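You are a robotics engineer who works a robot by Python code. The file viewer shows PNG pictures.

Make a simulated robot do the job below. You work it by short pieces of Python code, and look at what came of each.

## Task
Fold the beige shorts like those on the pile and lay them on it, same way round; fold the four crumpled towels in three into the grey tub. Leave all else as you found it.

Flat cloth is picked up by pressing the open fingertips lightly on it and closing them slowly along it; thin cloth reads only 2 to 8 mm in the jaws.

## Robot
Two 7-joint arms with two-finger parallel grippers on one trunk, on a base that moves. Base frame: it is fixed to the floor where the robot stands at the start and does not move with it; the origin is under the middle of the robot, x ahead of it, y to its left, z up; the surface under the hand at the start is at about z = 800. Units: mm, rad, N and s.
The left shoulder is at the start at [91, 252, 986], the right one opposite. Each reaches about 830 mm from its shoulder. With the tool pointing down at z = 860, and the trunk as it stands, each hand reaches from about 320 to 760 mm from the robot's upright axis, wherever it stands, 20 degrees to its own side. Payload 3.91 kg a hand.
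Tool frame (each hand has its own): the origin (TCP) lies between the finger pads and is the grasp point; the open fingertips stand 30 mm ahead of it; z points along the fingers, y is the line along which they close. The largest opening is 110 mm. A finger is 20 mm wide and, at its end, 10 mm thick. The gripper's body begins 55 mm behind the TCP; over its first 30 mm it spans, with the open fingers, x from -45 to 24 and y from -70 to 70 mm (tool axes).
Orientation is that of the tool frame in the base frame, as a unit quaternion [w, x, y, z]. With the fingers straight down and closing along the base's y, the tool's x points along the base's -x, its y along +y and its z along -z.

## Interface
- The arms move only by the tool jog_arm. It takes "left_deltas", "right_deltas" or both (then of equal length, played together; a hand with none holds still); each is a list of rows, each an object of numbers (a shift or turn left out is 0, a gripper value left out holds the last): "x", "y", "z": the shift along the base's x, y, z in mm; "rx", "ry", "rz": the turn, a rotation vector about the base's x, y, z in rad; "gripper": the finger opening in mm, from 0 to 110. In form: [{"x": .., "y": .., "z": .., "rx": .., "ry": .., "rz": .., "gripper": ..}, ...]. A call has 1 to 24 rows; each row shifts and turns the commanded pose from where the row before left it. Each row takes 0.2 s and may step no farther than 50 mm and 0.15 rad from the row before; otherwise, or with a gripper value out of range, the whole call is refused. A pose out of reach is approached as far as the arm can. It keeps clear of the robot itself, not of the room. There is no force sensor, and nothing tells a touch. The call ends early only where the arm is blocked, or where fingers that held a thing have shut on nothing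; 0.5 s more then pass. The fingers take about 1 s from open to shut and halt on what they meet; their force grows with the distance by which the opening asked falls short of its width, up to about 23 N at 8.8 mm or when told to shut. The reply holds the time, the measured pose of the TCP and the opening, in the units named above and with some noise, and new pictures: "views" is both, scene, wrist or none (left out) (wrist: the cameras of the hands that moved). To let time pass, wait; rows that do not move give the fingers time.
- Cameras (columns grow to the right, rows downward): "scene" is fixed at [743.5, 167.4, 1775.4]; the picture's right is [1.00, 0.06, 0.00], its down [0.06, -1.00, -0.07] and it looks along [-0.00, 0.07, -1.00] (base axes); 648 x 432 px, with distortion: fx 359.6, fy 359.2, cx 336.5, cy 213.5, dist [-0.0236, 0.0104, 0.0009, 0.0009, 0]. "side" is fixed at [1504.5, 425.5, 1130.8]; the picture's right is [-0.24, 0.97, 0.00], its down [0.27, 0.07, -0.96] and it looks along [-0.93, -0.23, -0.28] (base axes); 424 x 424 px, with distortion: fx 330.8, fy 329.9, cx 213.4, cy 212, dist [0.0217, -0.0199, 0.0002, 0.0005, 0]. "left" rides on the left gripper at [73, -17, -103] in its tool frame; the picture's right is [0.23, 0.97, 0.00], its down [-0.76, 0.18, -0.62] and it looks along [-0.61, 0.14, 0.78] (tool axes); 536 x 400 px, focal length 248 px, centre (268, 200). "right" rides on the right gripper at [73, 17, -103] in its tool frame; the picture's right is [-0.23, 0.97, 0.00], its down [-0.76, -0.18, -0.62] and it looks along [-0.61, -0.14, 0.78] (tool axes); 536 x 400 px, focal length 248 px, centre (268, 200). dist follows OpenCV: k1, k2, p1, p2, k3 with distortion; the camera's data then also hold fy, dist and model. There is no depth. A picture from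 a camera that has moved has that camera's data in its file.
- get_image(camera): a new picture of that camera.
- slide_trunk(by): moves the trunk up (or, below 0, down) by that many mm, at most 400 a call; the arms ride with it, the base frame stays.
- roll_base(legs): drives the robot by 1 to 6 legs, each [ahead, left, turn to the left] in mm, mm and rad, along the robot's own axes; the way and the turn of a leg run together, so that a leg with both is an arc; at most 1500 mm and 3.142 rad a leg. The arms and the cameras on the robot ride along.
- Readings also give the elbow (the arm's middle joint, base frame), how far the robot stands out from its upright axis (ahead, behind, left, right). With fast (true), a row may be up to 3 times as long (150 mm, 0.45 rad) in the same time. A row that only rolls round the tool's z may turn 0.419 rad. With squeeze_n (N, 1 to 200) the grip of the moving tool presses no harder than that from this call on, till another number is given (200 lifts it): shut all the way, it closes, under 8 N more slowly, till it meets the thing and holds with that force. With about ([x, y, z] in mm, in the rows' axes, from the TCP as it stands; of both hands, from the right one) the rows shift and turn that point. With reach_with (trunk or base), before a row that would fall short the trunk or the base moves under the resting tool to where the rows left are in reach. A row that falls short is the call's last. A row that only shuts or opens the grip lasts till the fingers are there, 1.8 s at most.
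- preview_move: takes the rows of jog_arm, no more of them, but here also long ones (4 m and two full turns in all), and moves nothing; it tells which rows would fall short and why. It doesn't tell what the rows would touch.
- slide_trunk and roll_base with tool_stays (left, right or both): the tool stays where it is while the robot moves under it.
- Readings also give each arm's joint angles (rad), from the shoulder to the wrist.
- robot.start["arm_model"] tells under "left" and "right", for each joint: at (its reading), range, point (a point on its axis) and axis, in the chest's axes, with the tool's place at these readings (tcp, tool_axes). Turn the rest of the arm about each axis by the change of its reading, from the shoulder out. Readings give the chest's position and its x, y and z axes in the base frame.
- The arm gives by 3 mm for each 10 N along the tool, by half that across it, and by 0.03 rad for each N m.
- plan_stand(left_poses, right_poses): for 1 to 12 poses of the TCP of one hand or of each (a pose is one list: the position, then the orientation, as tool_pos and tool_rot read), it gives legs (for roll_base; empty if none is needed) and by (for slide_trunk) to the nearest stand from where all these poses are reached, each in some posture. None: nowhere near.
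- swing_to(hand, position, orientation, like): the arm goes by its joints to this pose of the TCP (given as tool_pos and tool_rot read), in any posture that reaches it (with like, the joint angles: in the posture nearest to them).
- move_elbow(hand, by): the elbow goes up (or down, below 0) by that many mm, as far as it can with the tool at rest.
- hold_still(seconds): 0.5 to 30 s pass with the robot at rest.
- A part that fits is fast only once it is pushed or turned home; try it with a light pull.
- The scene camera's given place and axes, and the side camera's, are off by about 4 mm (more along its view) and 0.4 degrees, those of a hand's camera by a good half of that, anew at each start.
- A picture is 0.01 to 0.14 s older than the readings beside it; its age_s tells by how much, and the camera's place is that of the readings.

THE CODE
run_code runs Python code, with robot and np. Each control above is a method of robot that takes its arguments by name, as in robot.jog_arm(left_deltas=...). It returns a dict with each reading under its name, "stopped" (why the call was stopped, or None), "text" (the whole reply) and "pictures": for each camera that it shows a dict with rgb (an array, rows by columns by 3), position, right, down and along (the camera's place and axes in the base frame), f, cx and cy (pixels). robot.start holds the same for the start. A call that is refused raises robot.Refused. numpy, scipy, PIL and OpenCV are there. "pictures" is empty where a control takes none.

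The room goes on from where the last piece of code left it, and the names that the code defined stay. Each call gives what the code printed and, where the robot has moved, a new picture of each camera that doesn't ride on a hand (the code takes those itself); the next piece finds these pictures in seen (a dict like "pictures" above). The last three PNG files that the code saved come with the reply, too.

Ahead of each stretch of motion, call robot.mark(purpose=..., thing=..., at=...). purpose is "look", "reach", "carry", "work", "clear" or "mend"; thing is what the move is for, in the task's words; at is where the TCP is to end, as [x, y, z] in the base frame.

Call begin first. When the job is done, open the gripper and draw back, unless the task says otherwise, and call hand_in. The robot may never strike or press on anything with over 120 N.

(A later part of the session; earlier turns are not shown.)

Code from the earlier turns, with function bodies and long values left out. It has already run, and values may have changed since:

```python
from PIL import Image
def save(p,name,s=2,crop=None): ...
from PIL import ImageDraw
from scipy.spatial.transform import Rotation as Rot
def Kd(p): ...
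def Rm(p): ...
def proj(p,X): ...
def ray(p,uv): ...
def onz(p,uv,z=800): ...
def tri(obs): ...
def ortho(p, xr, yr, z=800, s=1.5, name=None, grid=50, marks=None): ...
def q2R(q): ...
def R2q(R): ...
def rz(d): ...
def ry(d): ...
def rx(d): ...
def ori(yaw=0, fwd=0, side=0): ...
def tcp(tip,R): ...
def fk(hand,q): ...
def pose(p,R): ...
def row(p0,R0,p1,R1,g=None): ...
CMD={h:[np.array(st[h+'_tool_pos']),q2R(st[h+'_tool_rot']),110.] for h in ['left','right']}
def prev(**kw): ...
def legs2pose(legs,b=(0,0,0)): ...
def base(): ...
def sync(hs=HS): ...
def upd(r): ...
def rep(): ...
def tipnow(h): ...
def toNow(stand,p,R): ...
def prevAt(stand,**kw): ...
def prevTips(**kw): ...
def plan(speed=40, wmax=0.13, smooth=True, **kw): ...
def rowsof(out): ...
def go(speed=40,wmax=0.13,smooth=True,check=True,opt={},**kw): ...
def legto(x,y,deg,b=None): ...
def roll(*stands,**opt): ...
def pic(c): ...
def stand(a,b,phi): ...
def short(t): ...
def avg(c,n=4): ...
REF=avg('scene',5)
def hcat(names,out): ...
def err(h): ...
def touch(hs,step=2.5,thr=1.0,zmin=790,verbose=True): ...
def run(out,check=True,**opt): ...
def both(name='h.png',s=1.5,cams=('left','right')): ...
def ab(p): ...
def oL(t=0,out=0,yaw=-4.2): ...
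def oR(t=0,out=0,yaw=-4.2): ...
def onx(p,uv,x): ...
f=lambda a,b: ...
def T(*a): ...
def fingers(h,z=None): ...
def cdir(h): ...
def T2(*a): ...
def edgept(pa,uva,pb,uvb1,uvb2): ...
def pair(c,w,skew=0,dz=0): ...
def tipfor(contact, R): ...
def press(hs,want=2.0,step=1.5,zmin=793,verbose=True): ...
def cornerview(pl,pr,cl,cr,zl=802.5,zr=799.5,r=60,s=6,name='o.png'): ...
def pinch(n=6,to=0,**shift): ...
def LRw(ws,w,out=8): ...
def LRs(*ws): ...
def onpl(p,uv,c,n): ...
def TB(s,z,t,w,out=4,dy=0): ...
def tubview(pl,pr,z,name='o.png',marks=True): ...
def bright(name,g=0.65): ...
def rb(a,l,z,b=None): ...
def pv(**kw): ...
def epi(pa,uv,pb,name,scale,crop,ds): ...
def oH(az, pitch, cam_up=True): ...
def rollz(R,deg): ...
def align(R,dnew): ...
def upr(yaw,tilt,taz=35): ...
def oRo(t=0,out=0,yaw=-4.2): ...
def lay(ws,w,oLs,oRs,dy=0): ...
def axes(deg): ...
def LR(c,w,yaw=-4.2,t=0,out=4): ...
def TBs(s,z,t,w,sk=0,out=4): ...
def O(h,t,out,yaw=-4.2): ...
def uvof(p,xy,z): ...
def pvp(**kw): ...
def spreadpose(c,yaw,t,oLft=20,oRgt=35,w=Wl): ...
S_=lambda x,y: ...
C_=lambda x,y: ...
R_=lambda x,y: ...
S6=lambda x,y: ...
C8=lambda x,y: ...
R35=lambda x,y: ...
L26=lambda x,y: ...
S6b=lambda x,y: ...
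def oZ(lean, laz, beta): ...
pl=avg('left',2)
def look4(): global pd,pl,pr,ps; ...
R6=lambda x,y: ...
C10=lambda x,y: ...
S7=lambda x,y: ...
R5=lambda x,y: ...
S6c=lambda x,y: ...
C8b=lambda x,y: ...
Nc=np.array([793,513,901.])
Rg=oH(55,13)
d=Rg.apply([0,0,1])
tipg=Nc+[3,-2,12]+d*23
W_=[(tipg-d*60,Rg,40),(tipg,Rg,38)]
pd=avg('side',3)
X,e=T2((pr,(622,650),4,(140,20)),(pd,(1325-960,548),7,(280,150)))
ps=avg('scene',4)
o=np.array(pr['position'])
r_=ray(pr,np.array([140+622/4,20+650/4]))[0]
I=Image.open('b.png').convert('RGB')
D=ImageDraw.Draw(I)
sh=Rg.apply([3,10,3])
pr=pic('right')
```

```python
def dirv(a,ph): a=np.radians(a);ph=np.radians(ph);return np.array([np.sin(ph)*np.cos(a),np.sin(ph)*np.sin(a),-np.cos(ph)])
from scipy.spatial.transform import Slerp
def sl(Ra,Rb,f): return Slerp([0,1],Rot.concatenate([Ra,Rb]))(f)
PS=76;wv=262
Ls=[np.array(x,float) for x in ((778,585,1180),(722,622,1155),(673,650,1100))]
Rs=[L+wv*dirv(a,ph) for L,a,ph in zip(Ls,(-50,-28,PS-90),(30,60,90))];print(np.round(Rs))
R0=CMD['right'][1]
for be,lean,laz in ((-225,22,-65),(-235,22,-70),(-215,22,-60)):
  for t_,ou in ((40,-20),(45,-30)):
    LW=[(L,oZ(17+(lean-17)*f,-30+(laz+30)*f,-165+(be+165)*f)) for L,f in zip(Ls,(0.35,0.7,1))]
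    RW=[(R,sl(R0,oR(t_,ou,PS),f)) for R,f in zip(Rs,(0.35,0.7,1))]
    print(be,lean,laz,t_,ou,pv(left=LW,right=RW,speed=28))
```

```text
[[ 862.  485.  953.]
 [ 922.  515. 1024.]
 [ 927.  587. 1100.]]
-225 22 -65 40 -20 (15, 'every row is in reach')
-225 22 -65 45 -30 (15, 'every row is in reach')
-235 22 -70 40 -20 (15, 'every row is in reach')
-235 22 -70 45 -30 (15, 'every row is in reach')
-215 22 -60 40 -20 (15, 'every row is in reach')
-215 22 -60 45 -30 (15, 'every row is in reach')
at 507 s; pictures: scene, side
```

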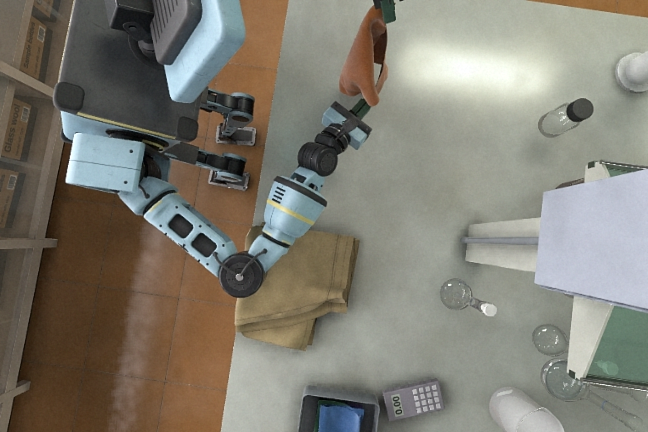

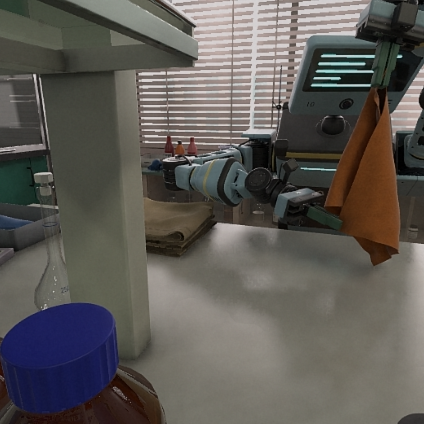

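```python
be,lean,laz,t_,ou=-232,22,-68,40,-20
LW=[(L,oZ(17+(lean-17)*f,-30+(laz+30)*f,-165+(be+165)*f)) for L,f in zip(Ls,(0.35,0.7,1))]
RW=[(R,sl(R0,oR(t_,ou,PS),f)) for R,f in zip(Rs,(0.35,0.7,1))]
out=plan(speed=24,left=LW,right=RW)
dd=[np.linalg.norm((a[0]+30*a[1].apply([0,0,1]))-(b[0]+30*b[1].apply([0,0,1]))) for a,b in zip(out['left'],out['right'])];print(np.round(dd))
assert max(dd)<272
robot.mark(purpose='work',thing='orange towel (spread it between both hands)',at=[float(x) for x in tcp(*RW[-1])])
run(out,True);rep()
pl=pic('left');pr=pic('right');pd=pic('side');ps=pic('scene')
save(np.concatenate([pl['rgb'],pr['rgb']],1),'h.png',1.6);bright('h.png',0.75)
save(pd,'a.png',4,(264,50,424,310));save(ps,'b.png',6,(270,0,470,150));hcat(['a.png','b.png'],'c.png');bright('c.png',0.65)
```

```text
[265. 261. 259. 259. 260. 258. 254. 251. 252. 255. 258. 255. 252. 252.
 255. 262.]
{'stopped in row 2 (right hand)': 'the arm was blocked; the commanded pose is now the measured one'}
clock: 509.2
left_tool_pos: [793.3, 572.1, 1207.4]
left_tool_rot: [0.122, -0.104, 0.982, -0.096]
left_finger_gap: 2.0
left_joint angles: [2.82, 0.061, -1.243, 0.719, -1.48, 1.962, -2.082]
left_elbow: [584.0, 761.0, 1187.9]
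right_tool_pos: [804.3, 501.2, 937.2]
right_tool_rot: [-0.262, 0.674, 0.395, 0.567]
right_finger_gap: 2.0
right_joint angles: [1.78, 0.604, -1.065, 1.883, -2.042, 0.567, 0.106]
right_elbow: [539.0, 99.1, 881.1]
left joints allow a turn about the tool's z of: [0.873, -5.061]
right joints allow a turn about the tool's z of: [3.665, -4.363]
trunk travel left (down, up): [-247.0, 267.0]
robot x, y, heading: [211.5, 543.7, -0.068]
stands out: [620.0, 330.0, 330.0, 490.0]
chest position: [278.1, 544.1, 999.6]
chest axes: [[0.8065, -0.0606, -0.5881], [0.0705, 0.9975, -0.0062], [0.587, -0.0364, 0.8088]]
stopped in row 2 (right hand): the arm was blocked; the commanded pose is now the measured one
Traceback (most recent call last):
  File "code201", line 8, in <module>
    run(out,True);rep()
    ~~~^^^^^^^^^^
  File "code14", line 19, in run
    print(r['text']);sync(list(rows));raise RuntimeError('stopped: '+str(r['stopped']))
                                      ^^^^^^^^^^^^^^^^^^^^^^^^^^^^^^^^^^^^^^^^^^^^^^^^^
RuntimeError: stopped: stopped in row 2 (right hand): the arm was blocked; the commanded pose is now the measured one
at 509 s; pictures: scene, side
```

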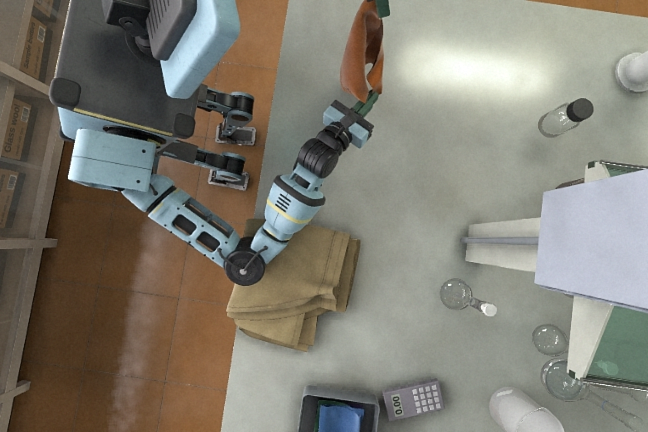

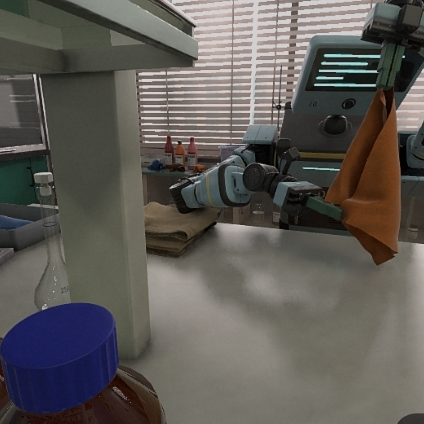

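```python
ps_before=ps
robot.mark(purpose='mend',thing='right elbow off the pile',at=[float(x) for x in CMD['right'][0]])
r=robot.move_elbow(hand='right',by=130);upd(r);print(r['stopped']);sync();rep()
ps=avg('scene',4);pd=avg('side',4)
save(ps,'b.png',5,(205,200,385,365));save(REF,'a.png',5,(205,200,385,365));hcat(['a.png','b.png'],'c.png')
save(pd,'h.png',8,(130,130,290,270));bright('h.png',0.6)
```

```text
stopped (right hand): the arm was blocked; the commanded pose is now the measured one
left tip [ 802.2  566.1 1178.2] err [0. 0. 0.] [0. 0. 0.] gap 2.0 q [ 2.82  0.06 -1.24  0.72 -1.48  1.96 -2.08] elb [585.0, 761.1, 1187.0]
right tip [822.6 523.4 938.4] err [0. 0. 0.] [0. 0. 0.] gap 2.0 q [ 1.79  0.6  -1.06  1.88 -2.05  0.57  0.1 ] elb [539.9, 99.0, 884.0]
base [211.5, 543.5, -0.07] chest [279.1, 543.0, 999.8] t 509.9 stopped stopped (right hand): the arm was blocked; the commanded pose is now the measured one
at 511 s; pictures: scene, side, c.png, h.png
```

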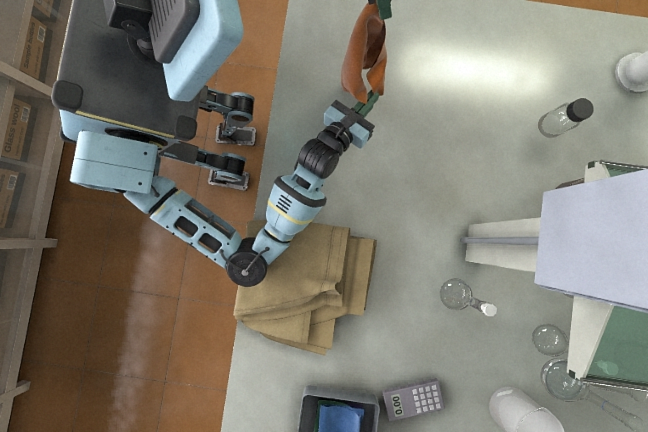

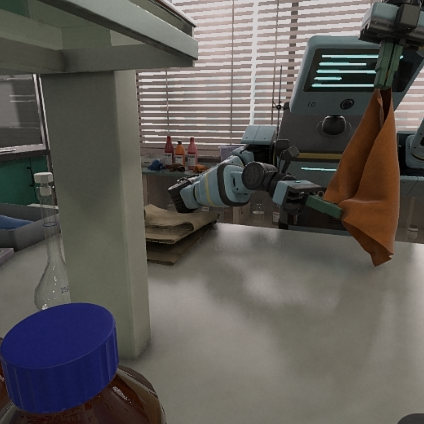

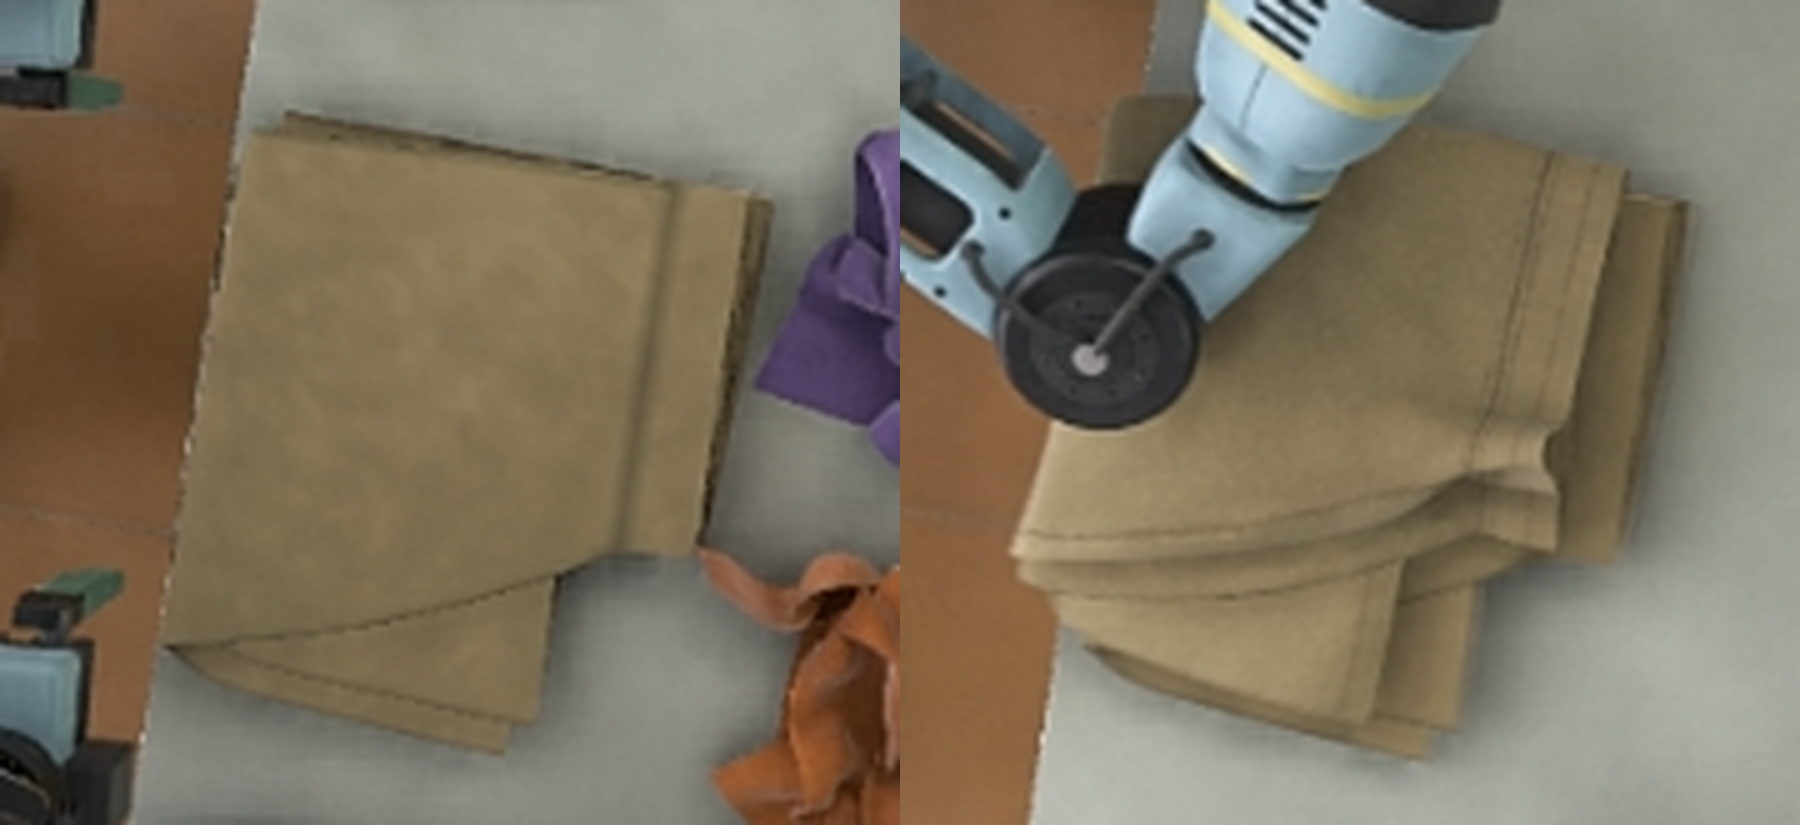

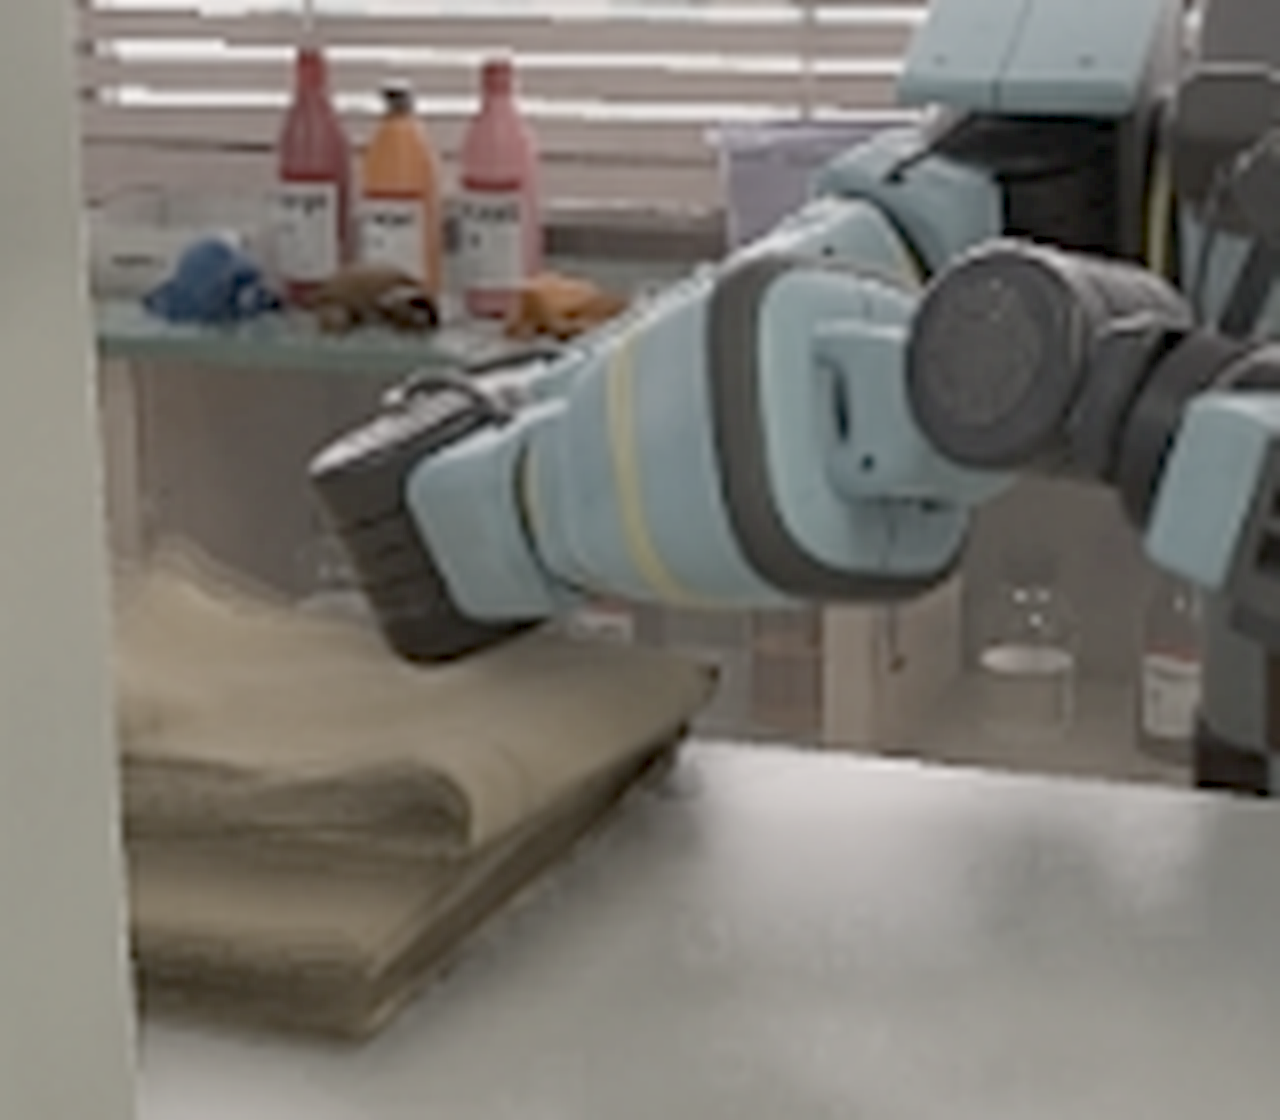

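```python
robot.mark(purpose='mend',thing='right elbow off the pile',at=[float(x) for x in CMD['right'][0]+[0,0,70]])
r=robot.slide_trunk(by=70);upd(r);print(r['stopped']);sync();rep()
ps=pic('scene');pd=pic('side')
save(ps,'b.png',5,(205,200,405,375));save(REF,'a.png',5,(205,200,385,375));hcat(['a.png','b.png'],'c.png')
save(pd,'h.png',8,(130,130,290,280));bright('h.png',0.6)
```

```text
None
left tip [ 808.6  559.4 1245.1] err [0. 0. 0.] [0. 0. 0.] gap 2.0 q [ 2.78  0.01 -1.27  0.59 -1.48  1.95 -2.16] elb [567.0, 745.2, 1259.0]
right tip [ 826.8  519.6 1003.1] err [0. 0. 0.] [0. 0. 0.] gap 2.0 q [ 1.51  0.42 -0.73  1.84 -2.04  0.81 -0.14] elb [525.9, 148.9, 887.9]
base [211.4, 543.7, -0.07] chest [271.8, 538.6, 1065.2] t 512.2 stopped None
at 512 s; pictures: scene, side, c.png, h.png
```

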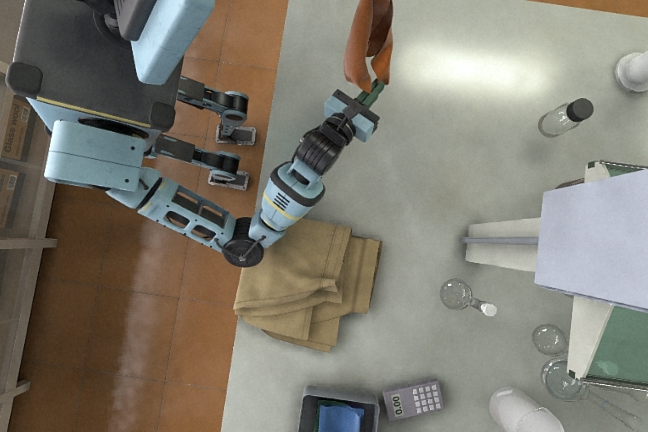

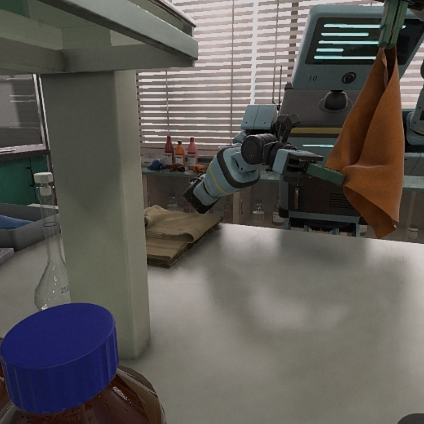

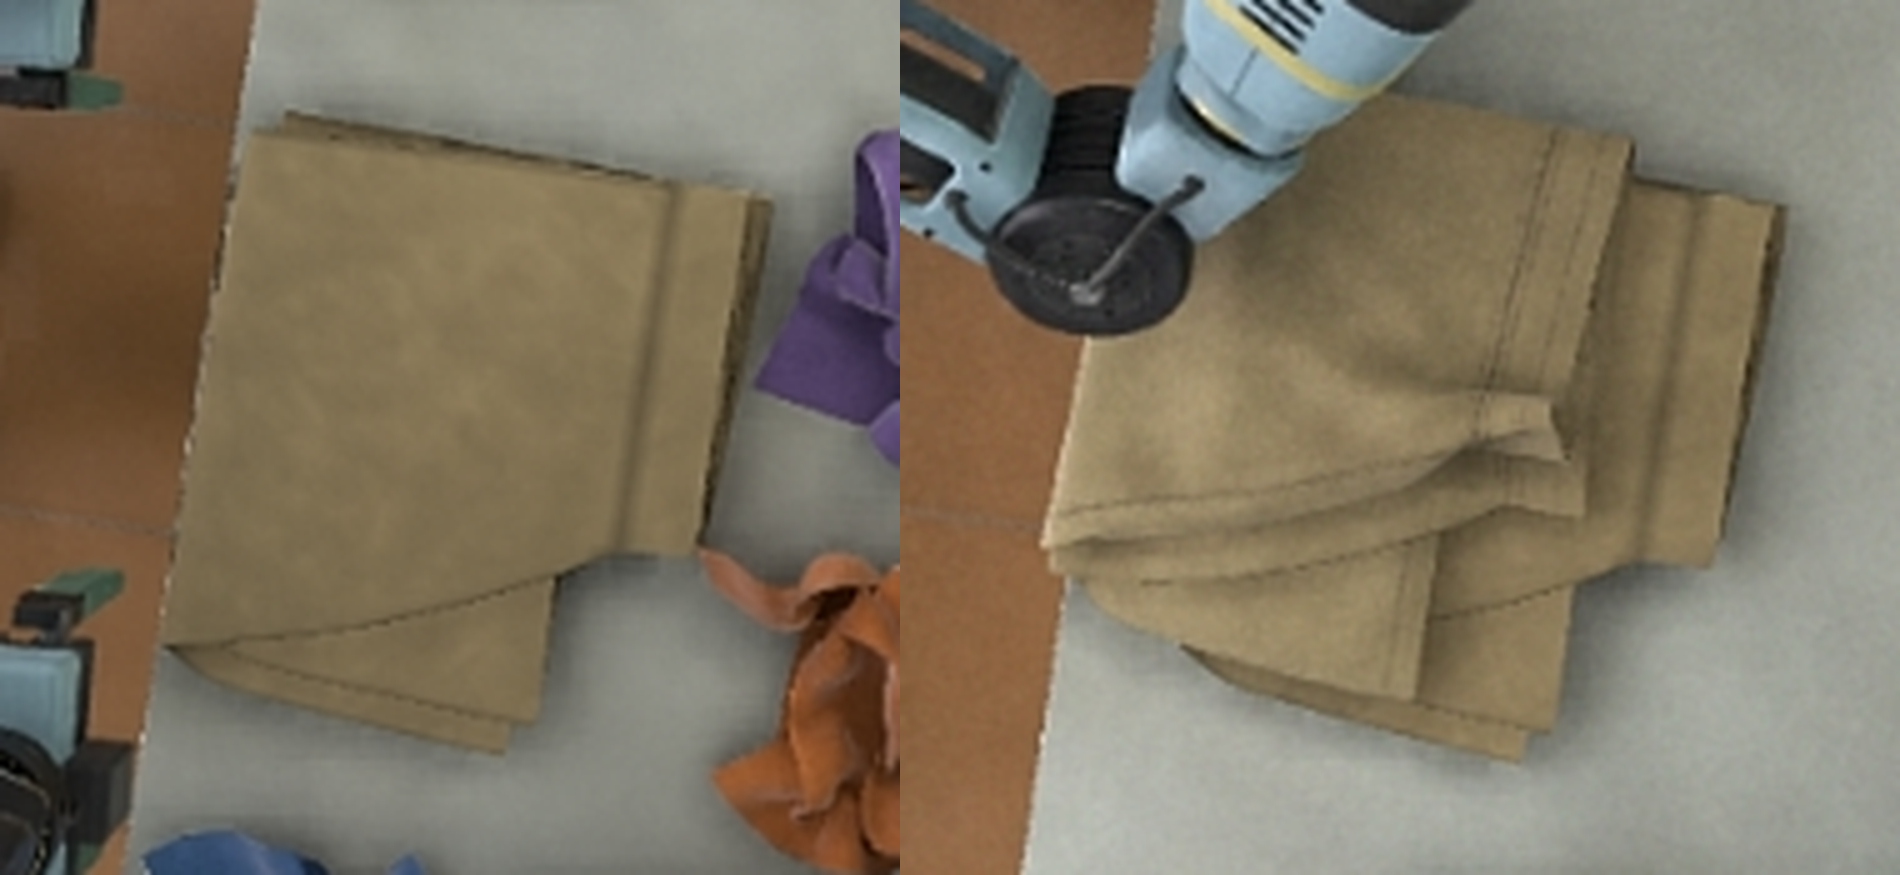

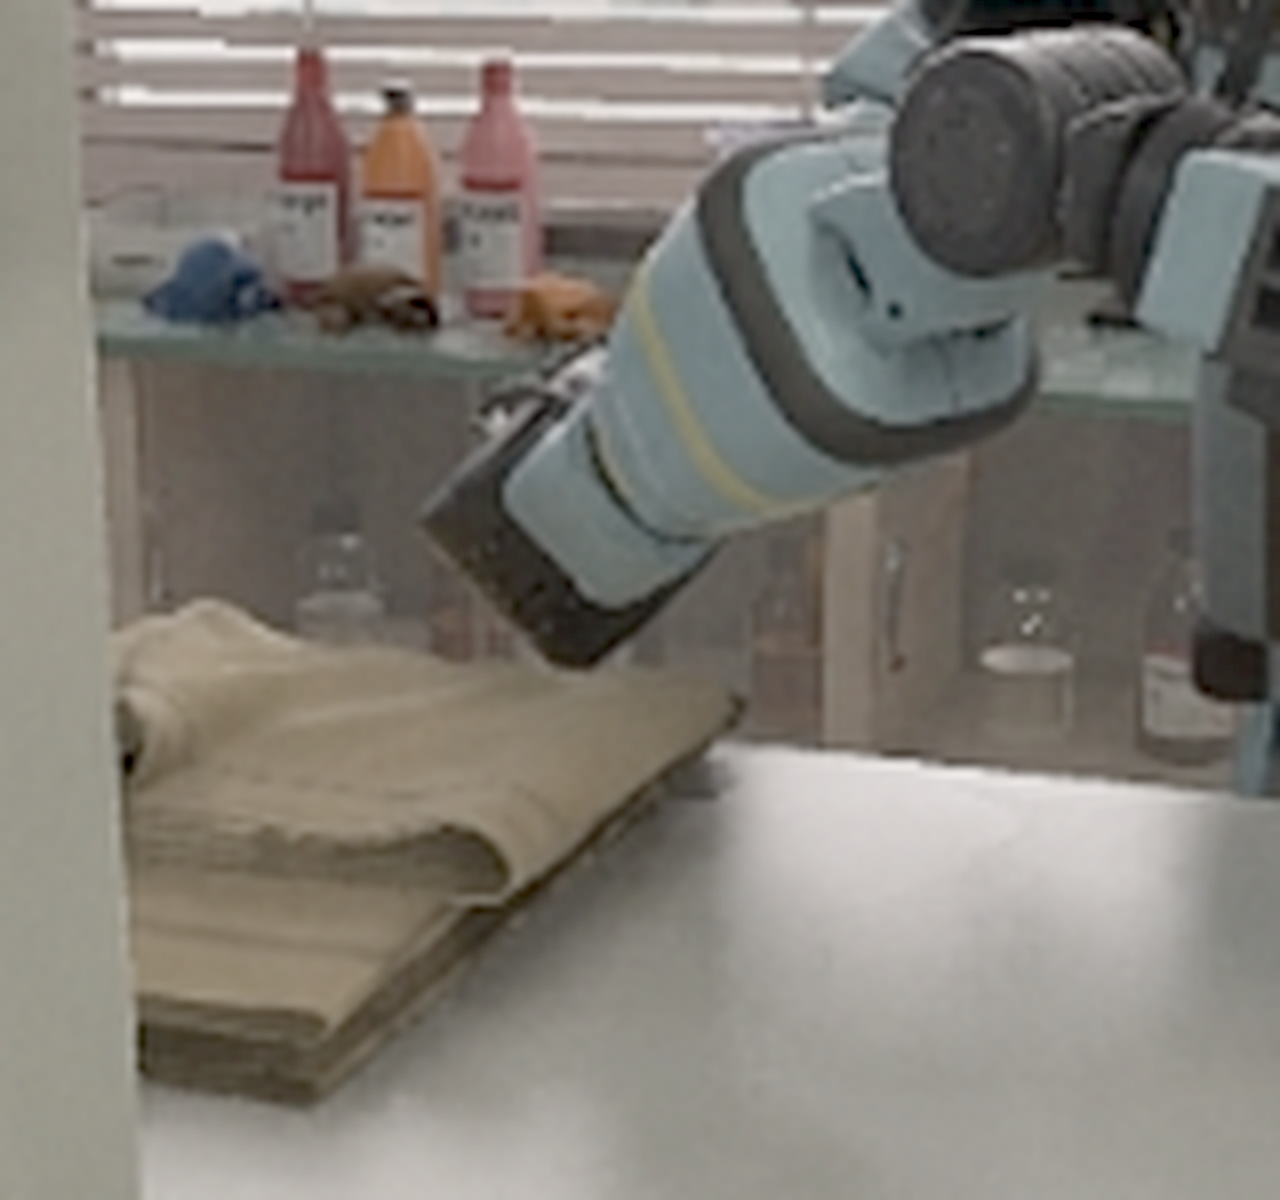

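```python
robot.mark(purpose='mend',thing='right elbow off the pile',at=[float(x) for x in CMD['right'][0]])
r=robot.move_elbow(hand='right',by=170);upd(r);print(r['stopped']);sync();rep()
ps=pic('scene');pd=pic('side')
save(ps,'b.png',5,(205,200,405,375));save(REF,'a.png',5,(205,200,385,375));hcat(['a.png','b.png'],'c.png')
save(pd,'h.png',8,(130,130,290,280));bright('h.png',0.6)
```

```text
None
left tip [ 808.2  559.3 1245.5] err [0. 0. 0.] [0. 0. 0.] gap 2.0 q [ 2.78  0.01 -1.27  0.59 -1.48  1.95 -2.17] elb [567.0, 745.2, 1259.0]
right tip [ 826.7  519.8 1003. ] err [0. 0. 0.] [0. 0. 0.] gap 2.0 q [ 2.13  0.67 -1.57  1.84 -2.15  0.26  0.48] elb [537.2, 84.2, 1050.9]
base [211.4, 543.6, -0.07] chest [271.8, 538.6, 1064.7] t 514.3 stopped None
at 514 s; pictures: scene, side, c.png, h.png
```

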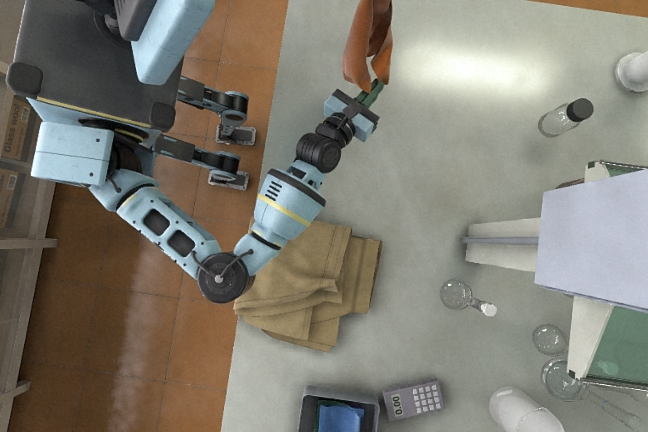

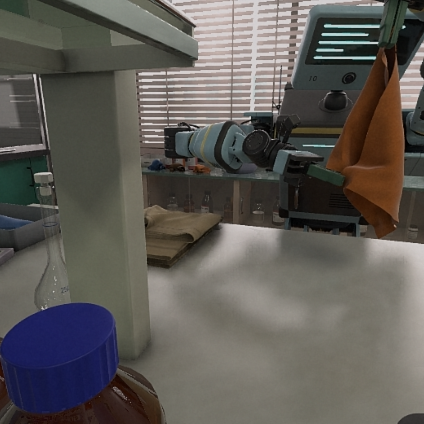

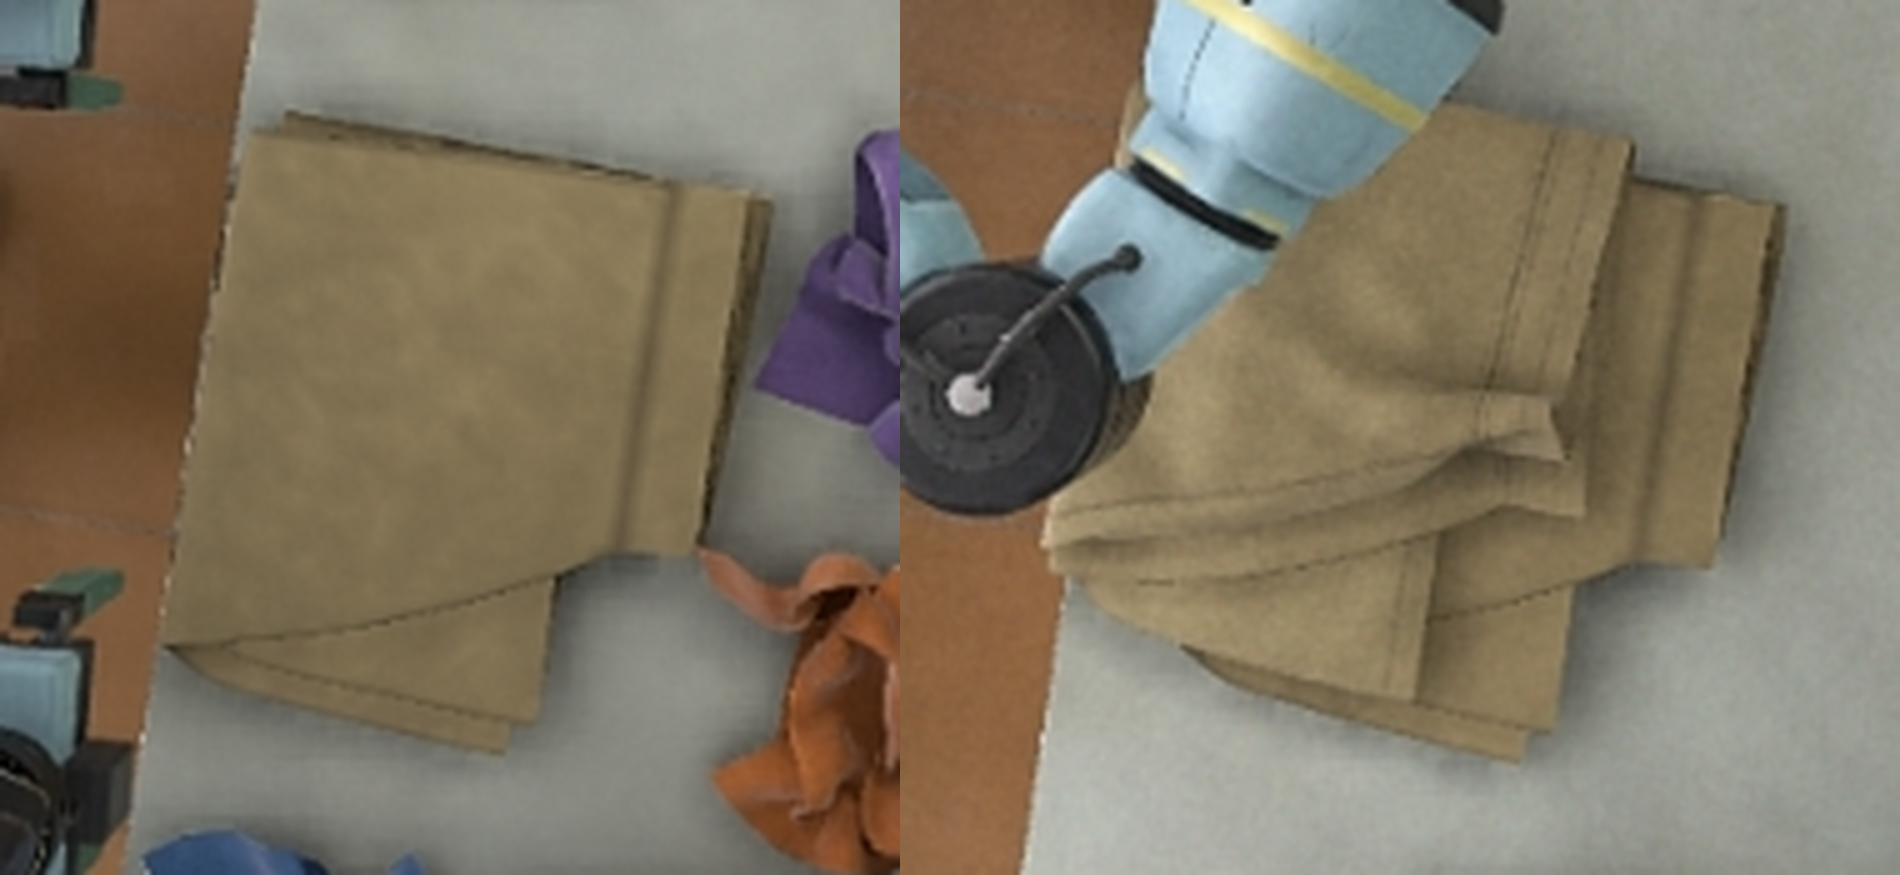

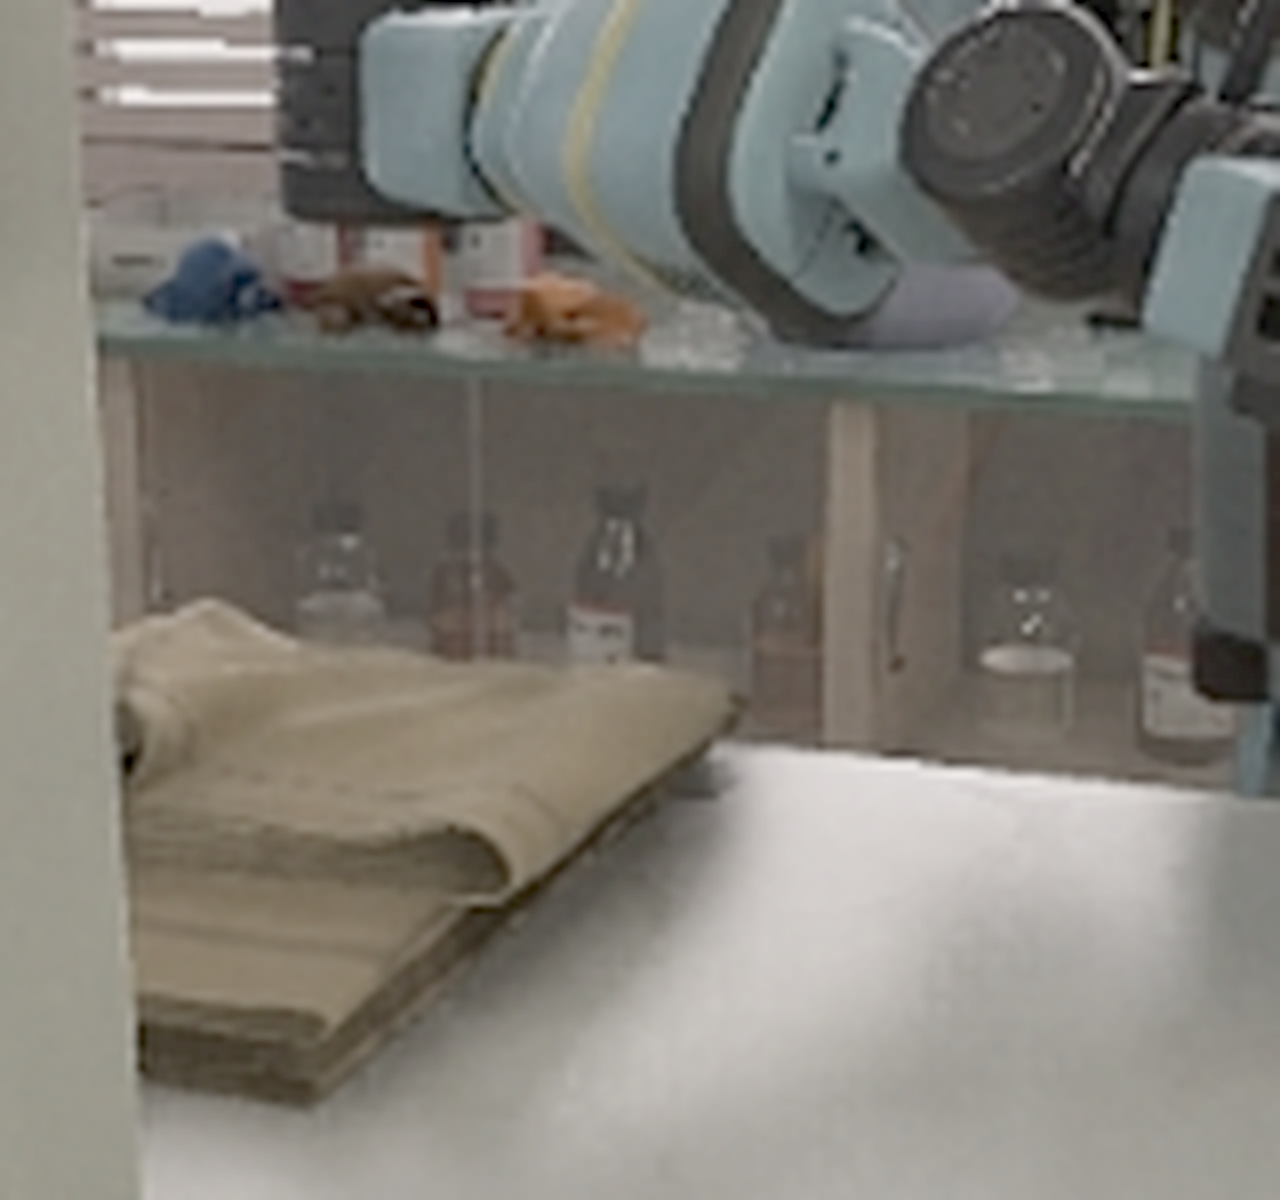

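```python
tl=tipnow('left');tr=tipnow('right');print(np.linalg.norm(tl-tr),CMD['right'][1].as_matrix().round(2),CMD['left'][1].as_matrix().round(2))
L1=np.array([798,568,1250.]);R1=L1+255*dirv(-58,19)
Rr1=rollz(oH(55,39),-14)
print(R1,pv(left=[(L1,oZ(18,-38,-180))],right=[(R1,Rr1)],wmax=0.145))
robot.mark(purpose='work',thing='orange towel (spread it between both hands)',at=[float(x) for x in tcp(R1,Rr1)])
go(left=[(L1,oZ(18,-38,-180))],right=[(R1,Rr1)],wmax=0.145);rep()
```

```text
246.3691104933337 [[ 0.04  0.83  0.56]
 [ 0.23 -0.55  0.8 ]
 [ 0.97  0.1  -0.22]] [[-0.95 -0.18  0.26]
 [-0.23  0.96 -0.16]
 [-0.22 -0.21 -0.95]]
[ 841.9938334   497.59514934 1008.89276322] (4, 'every row is in reach')
left tip [ 797.5  568.1 1249.6] err [-0.4 -0.  -0.3] [0.002 0.003 0.004] gap 2.0 q [ 2.77  0.07 -1.24  0.68 -1.46  1.96 -2.32] elb [570.0, 764.0, 1257.1]
right tip [ 842.2  497.8 1009.8] err [0.3 0.  0.8] [0.006 0.    0.005] gap 2.0 q [ 2.51  0.53 -1.8   1.6  -1.24  0.63 -0.26] elb [544.0, 122.0, 1154.1]
base [211.4, 543.7, -0.07] chest [271.9, 538.5, 1063.7] t 516.1 stopped None
at 516 s; pictures: scene, side
```

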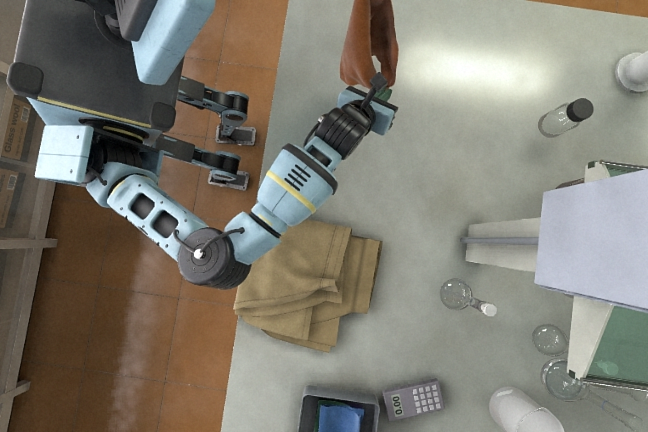

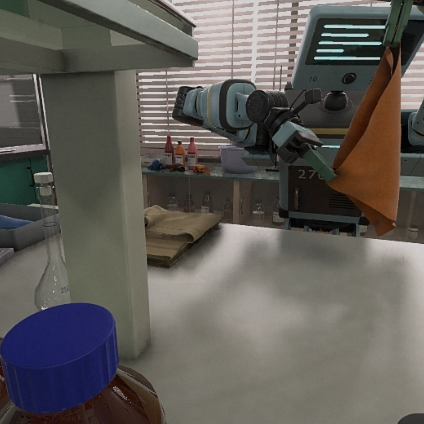

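```python
Ls=[np.array(x,float) for x in ((765,595,1225),(718,624,1180),(673,650,1120))]
Rs=[L+wv*dirv(a,ph) for L,a,ph in zip(Ls,(-42,-26,PS-90),(42,66,90))]
R0=CMD['right'][1]
LW=[(L,oZ(18+4*f,-38-30*f,-180-50*f)) for L,f in zip(Ls,(0.35,0.7,1))]
RW=[(R,sl(R0,oR(40,-20,PS),f)) for R,f in zip(Rs,(0.35,0.7,1))]
print(np.round(Rs),pv(speed=26,left=LW,right=RW))
out=plan(speed=26,left=LW,right=RW)
dd=[np.linalg.norm((a[0]+30*a[1].apply([0,0,1]))-(b[0]+30*b[1].apply([0,0,1]))) for a,b in zip(out['left'],out['right'])];print(np.round(dd))
assert max(dd)<266
robot.mark(purpose='work',thing='orange towel (spread it between both hands)',at=[float(x) for x in tcp(*RW[-1])])
run(out,True);rep()
pl=pic('left');pr=pic('right');pd=pic('side');ps=pic('scene')
save(np.concatenate([pl['rgb'],pr['rgb']],1),'h.png',1.6);bright('h.png',0.75)
save(pd,'a.png',4,(264,50,424,310));save(ps,'b.png',6,(270,0,470,150));hcat(['a.png','b.png'],'c.png');bright('c.png',0.65)
```

```text
[[ 895.  478. 1030.]
 [ 933.  519. 1073.]
 [ 927.  587. 1120.]] (13, 'every row is in reach')
[253. 252. 254. 258. 258. 256. 255. 257. 259. 257. 255. 257. 262.]
left tip [ 672.7  650.3 1120.3] err [-0.3  0.3  0.3] [0.001 0.004 0.008] gap 2.0 q [ 2.42  0.71 -1.04  1.84 -1.19  1.79 -2.63] elb [575.0, 966.0, 1142.1]
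right tip [ 927.1  586.9 1119.7] err [ 0.   0.3 -0.2] [-0.002  0.006  0.001] gap 2.0 q [ 2.52 -0.07 -1.52  0.64 -1.25  1.13 -2.09] elb [579.0, 316.1, 1178.2]
base [211.4, 543.6, -0.07] chest [271.6, 538.6, 1064.2] t 522.6 stopped None
at 523 s; pictures: scene, side, h.png, c.png
```

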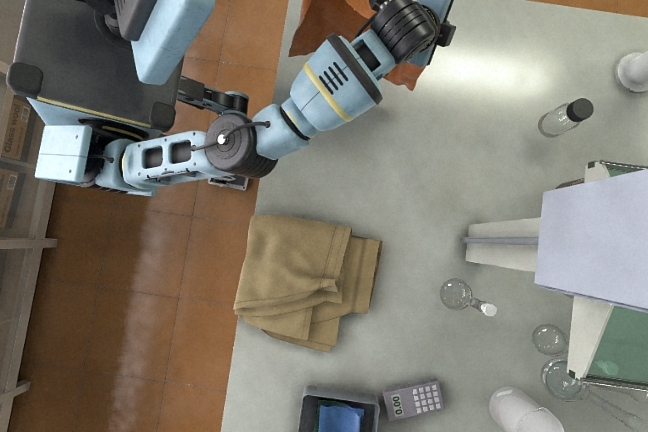

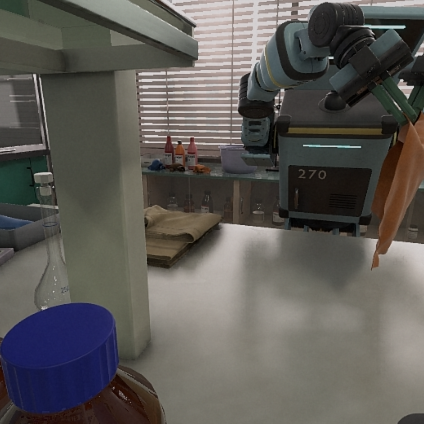

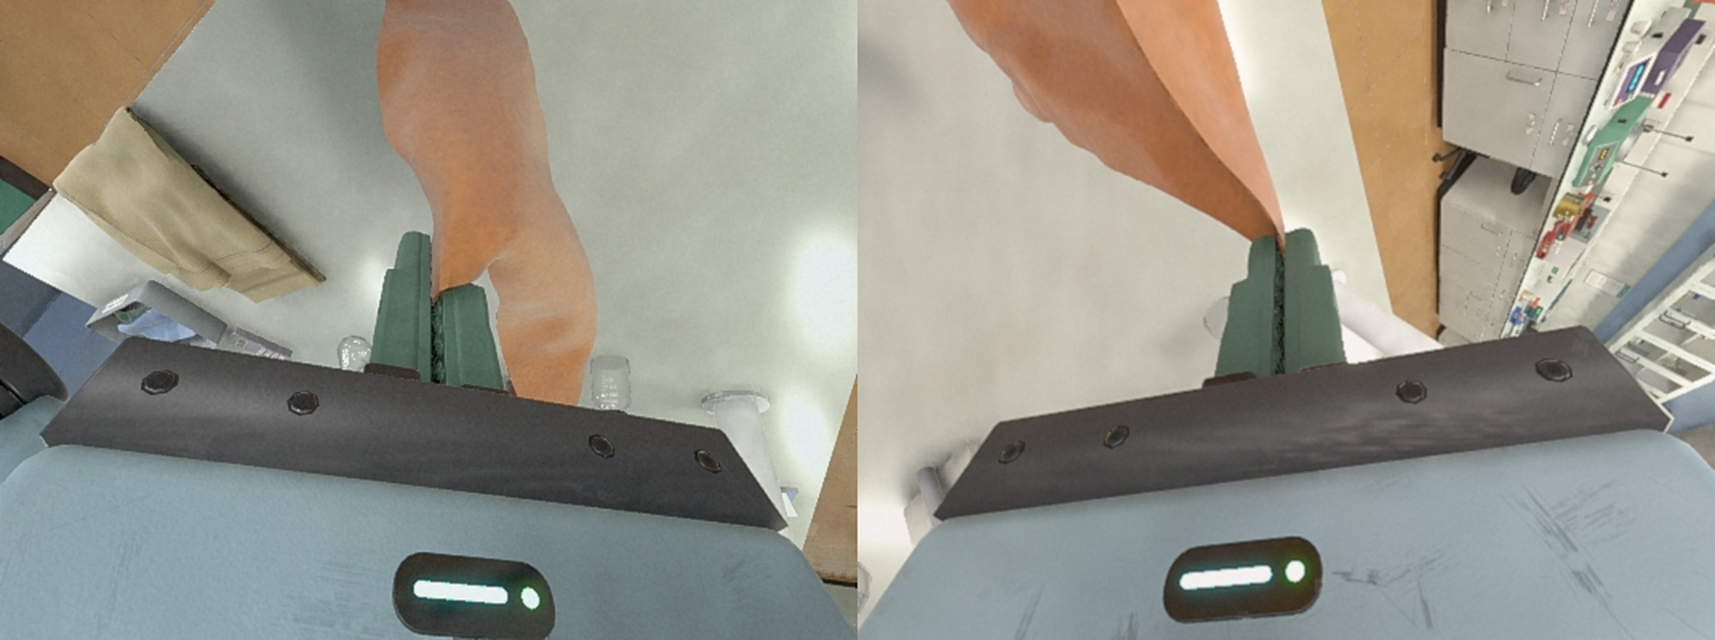

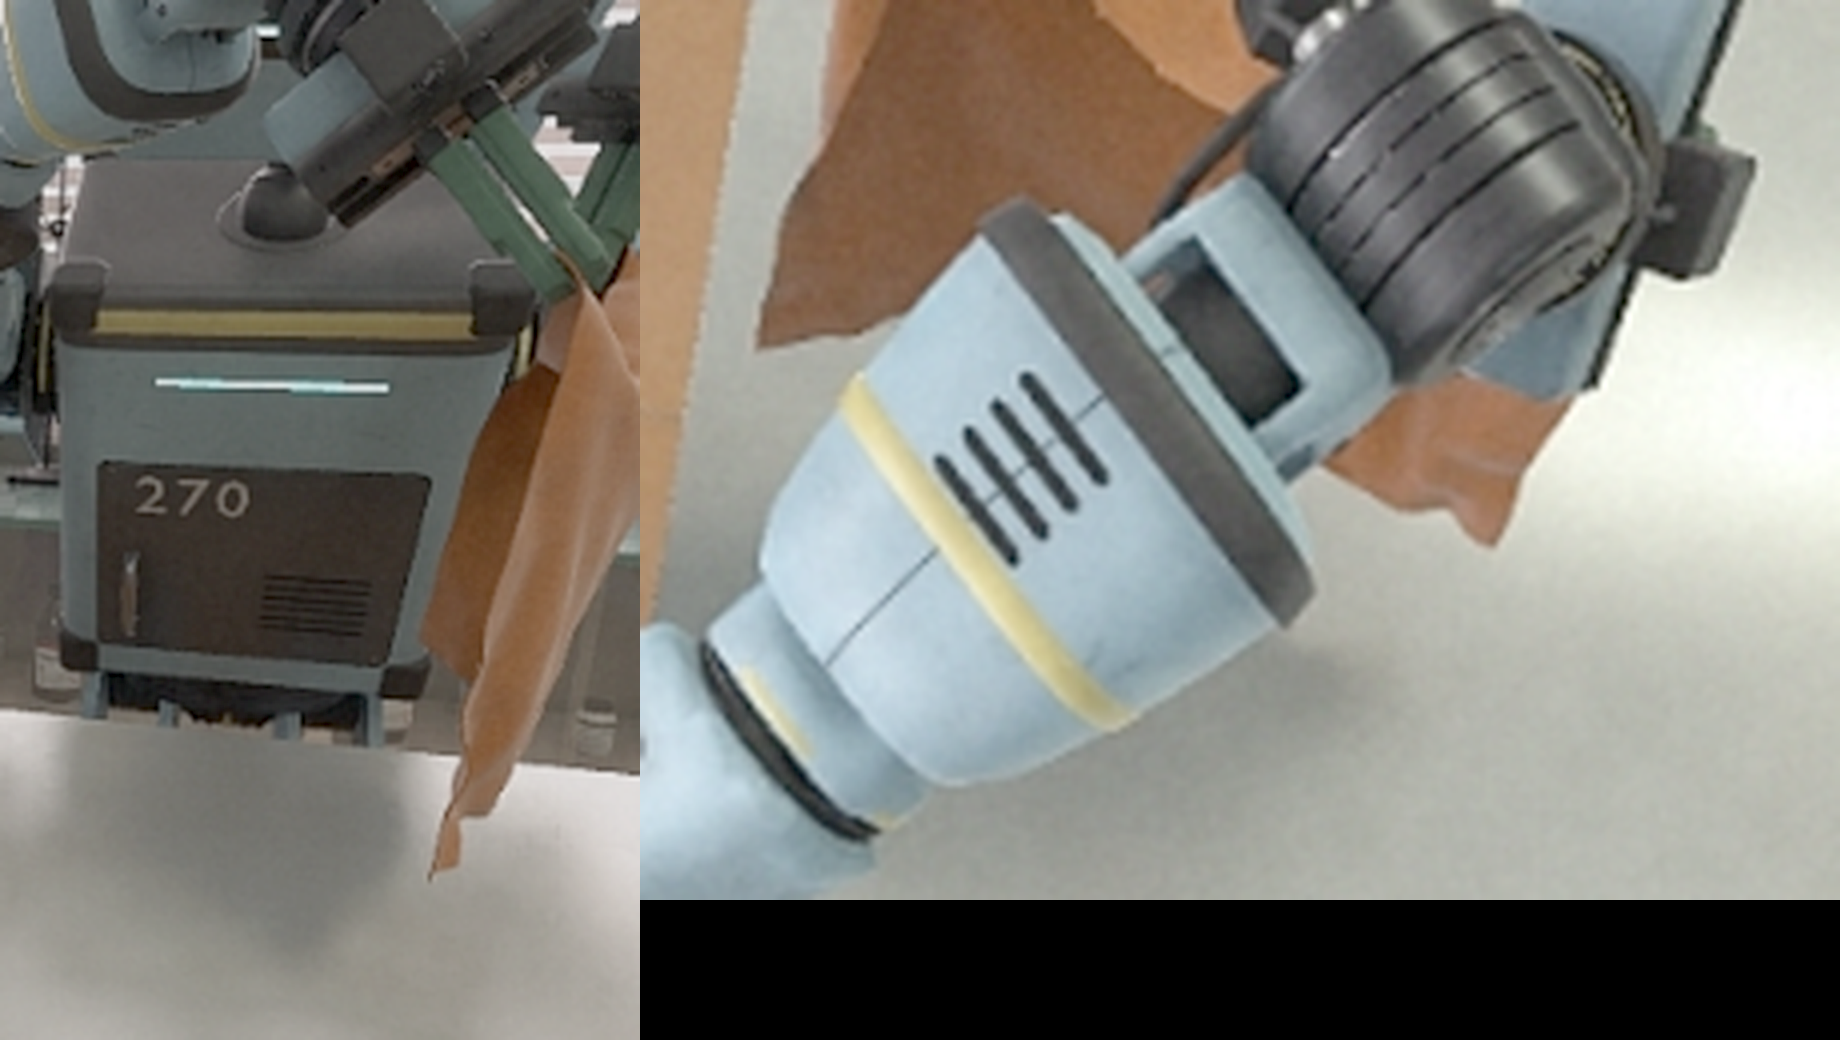

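```python
pl=pic('left');pr=pic('right');pd=avg('side',3);ps=avg('scene',3)
save(np.concatenate([pl['rgb'],pr['rgb']],1),'h.png',1.6);bright('h.png',0.75)
save(pd,'a.png',4,(264,50,424,310));save(ps,'b.png',6,(270,0,470,150));hcat(['a.png','b.png'],'c.png');bright('c.png',0.65)
print('F',T2((pd,(420,640),4,(264,50)),(ps,(758-640,347),6,(270,0))))
print('T',T2((pd,(430,880),4,(264,50)),(ps,(1495-640,548),6,(270,0))))
print(proj(ps,[tipnow('left'),tipnow('right'),(tipnow('left')+tipnow('right'))/2]))
```

```text
F (array([595.2, 617.8, 894.5]), [(-0.7, 0.2), (0.1, -0.7)])
T (array([916.7, 564.1, 867.5]), [(-2.5, 0.6), (0.3, -1.7)])
[[316.17274394 -14.80138333]
 [446.69221258  24.56135087]
 [381.14256838   4.65595117]]
at 525 s; pictures: h.png, c.png
```

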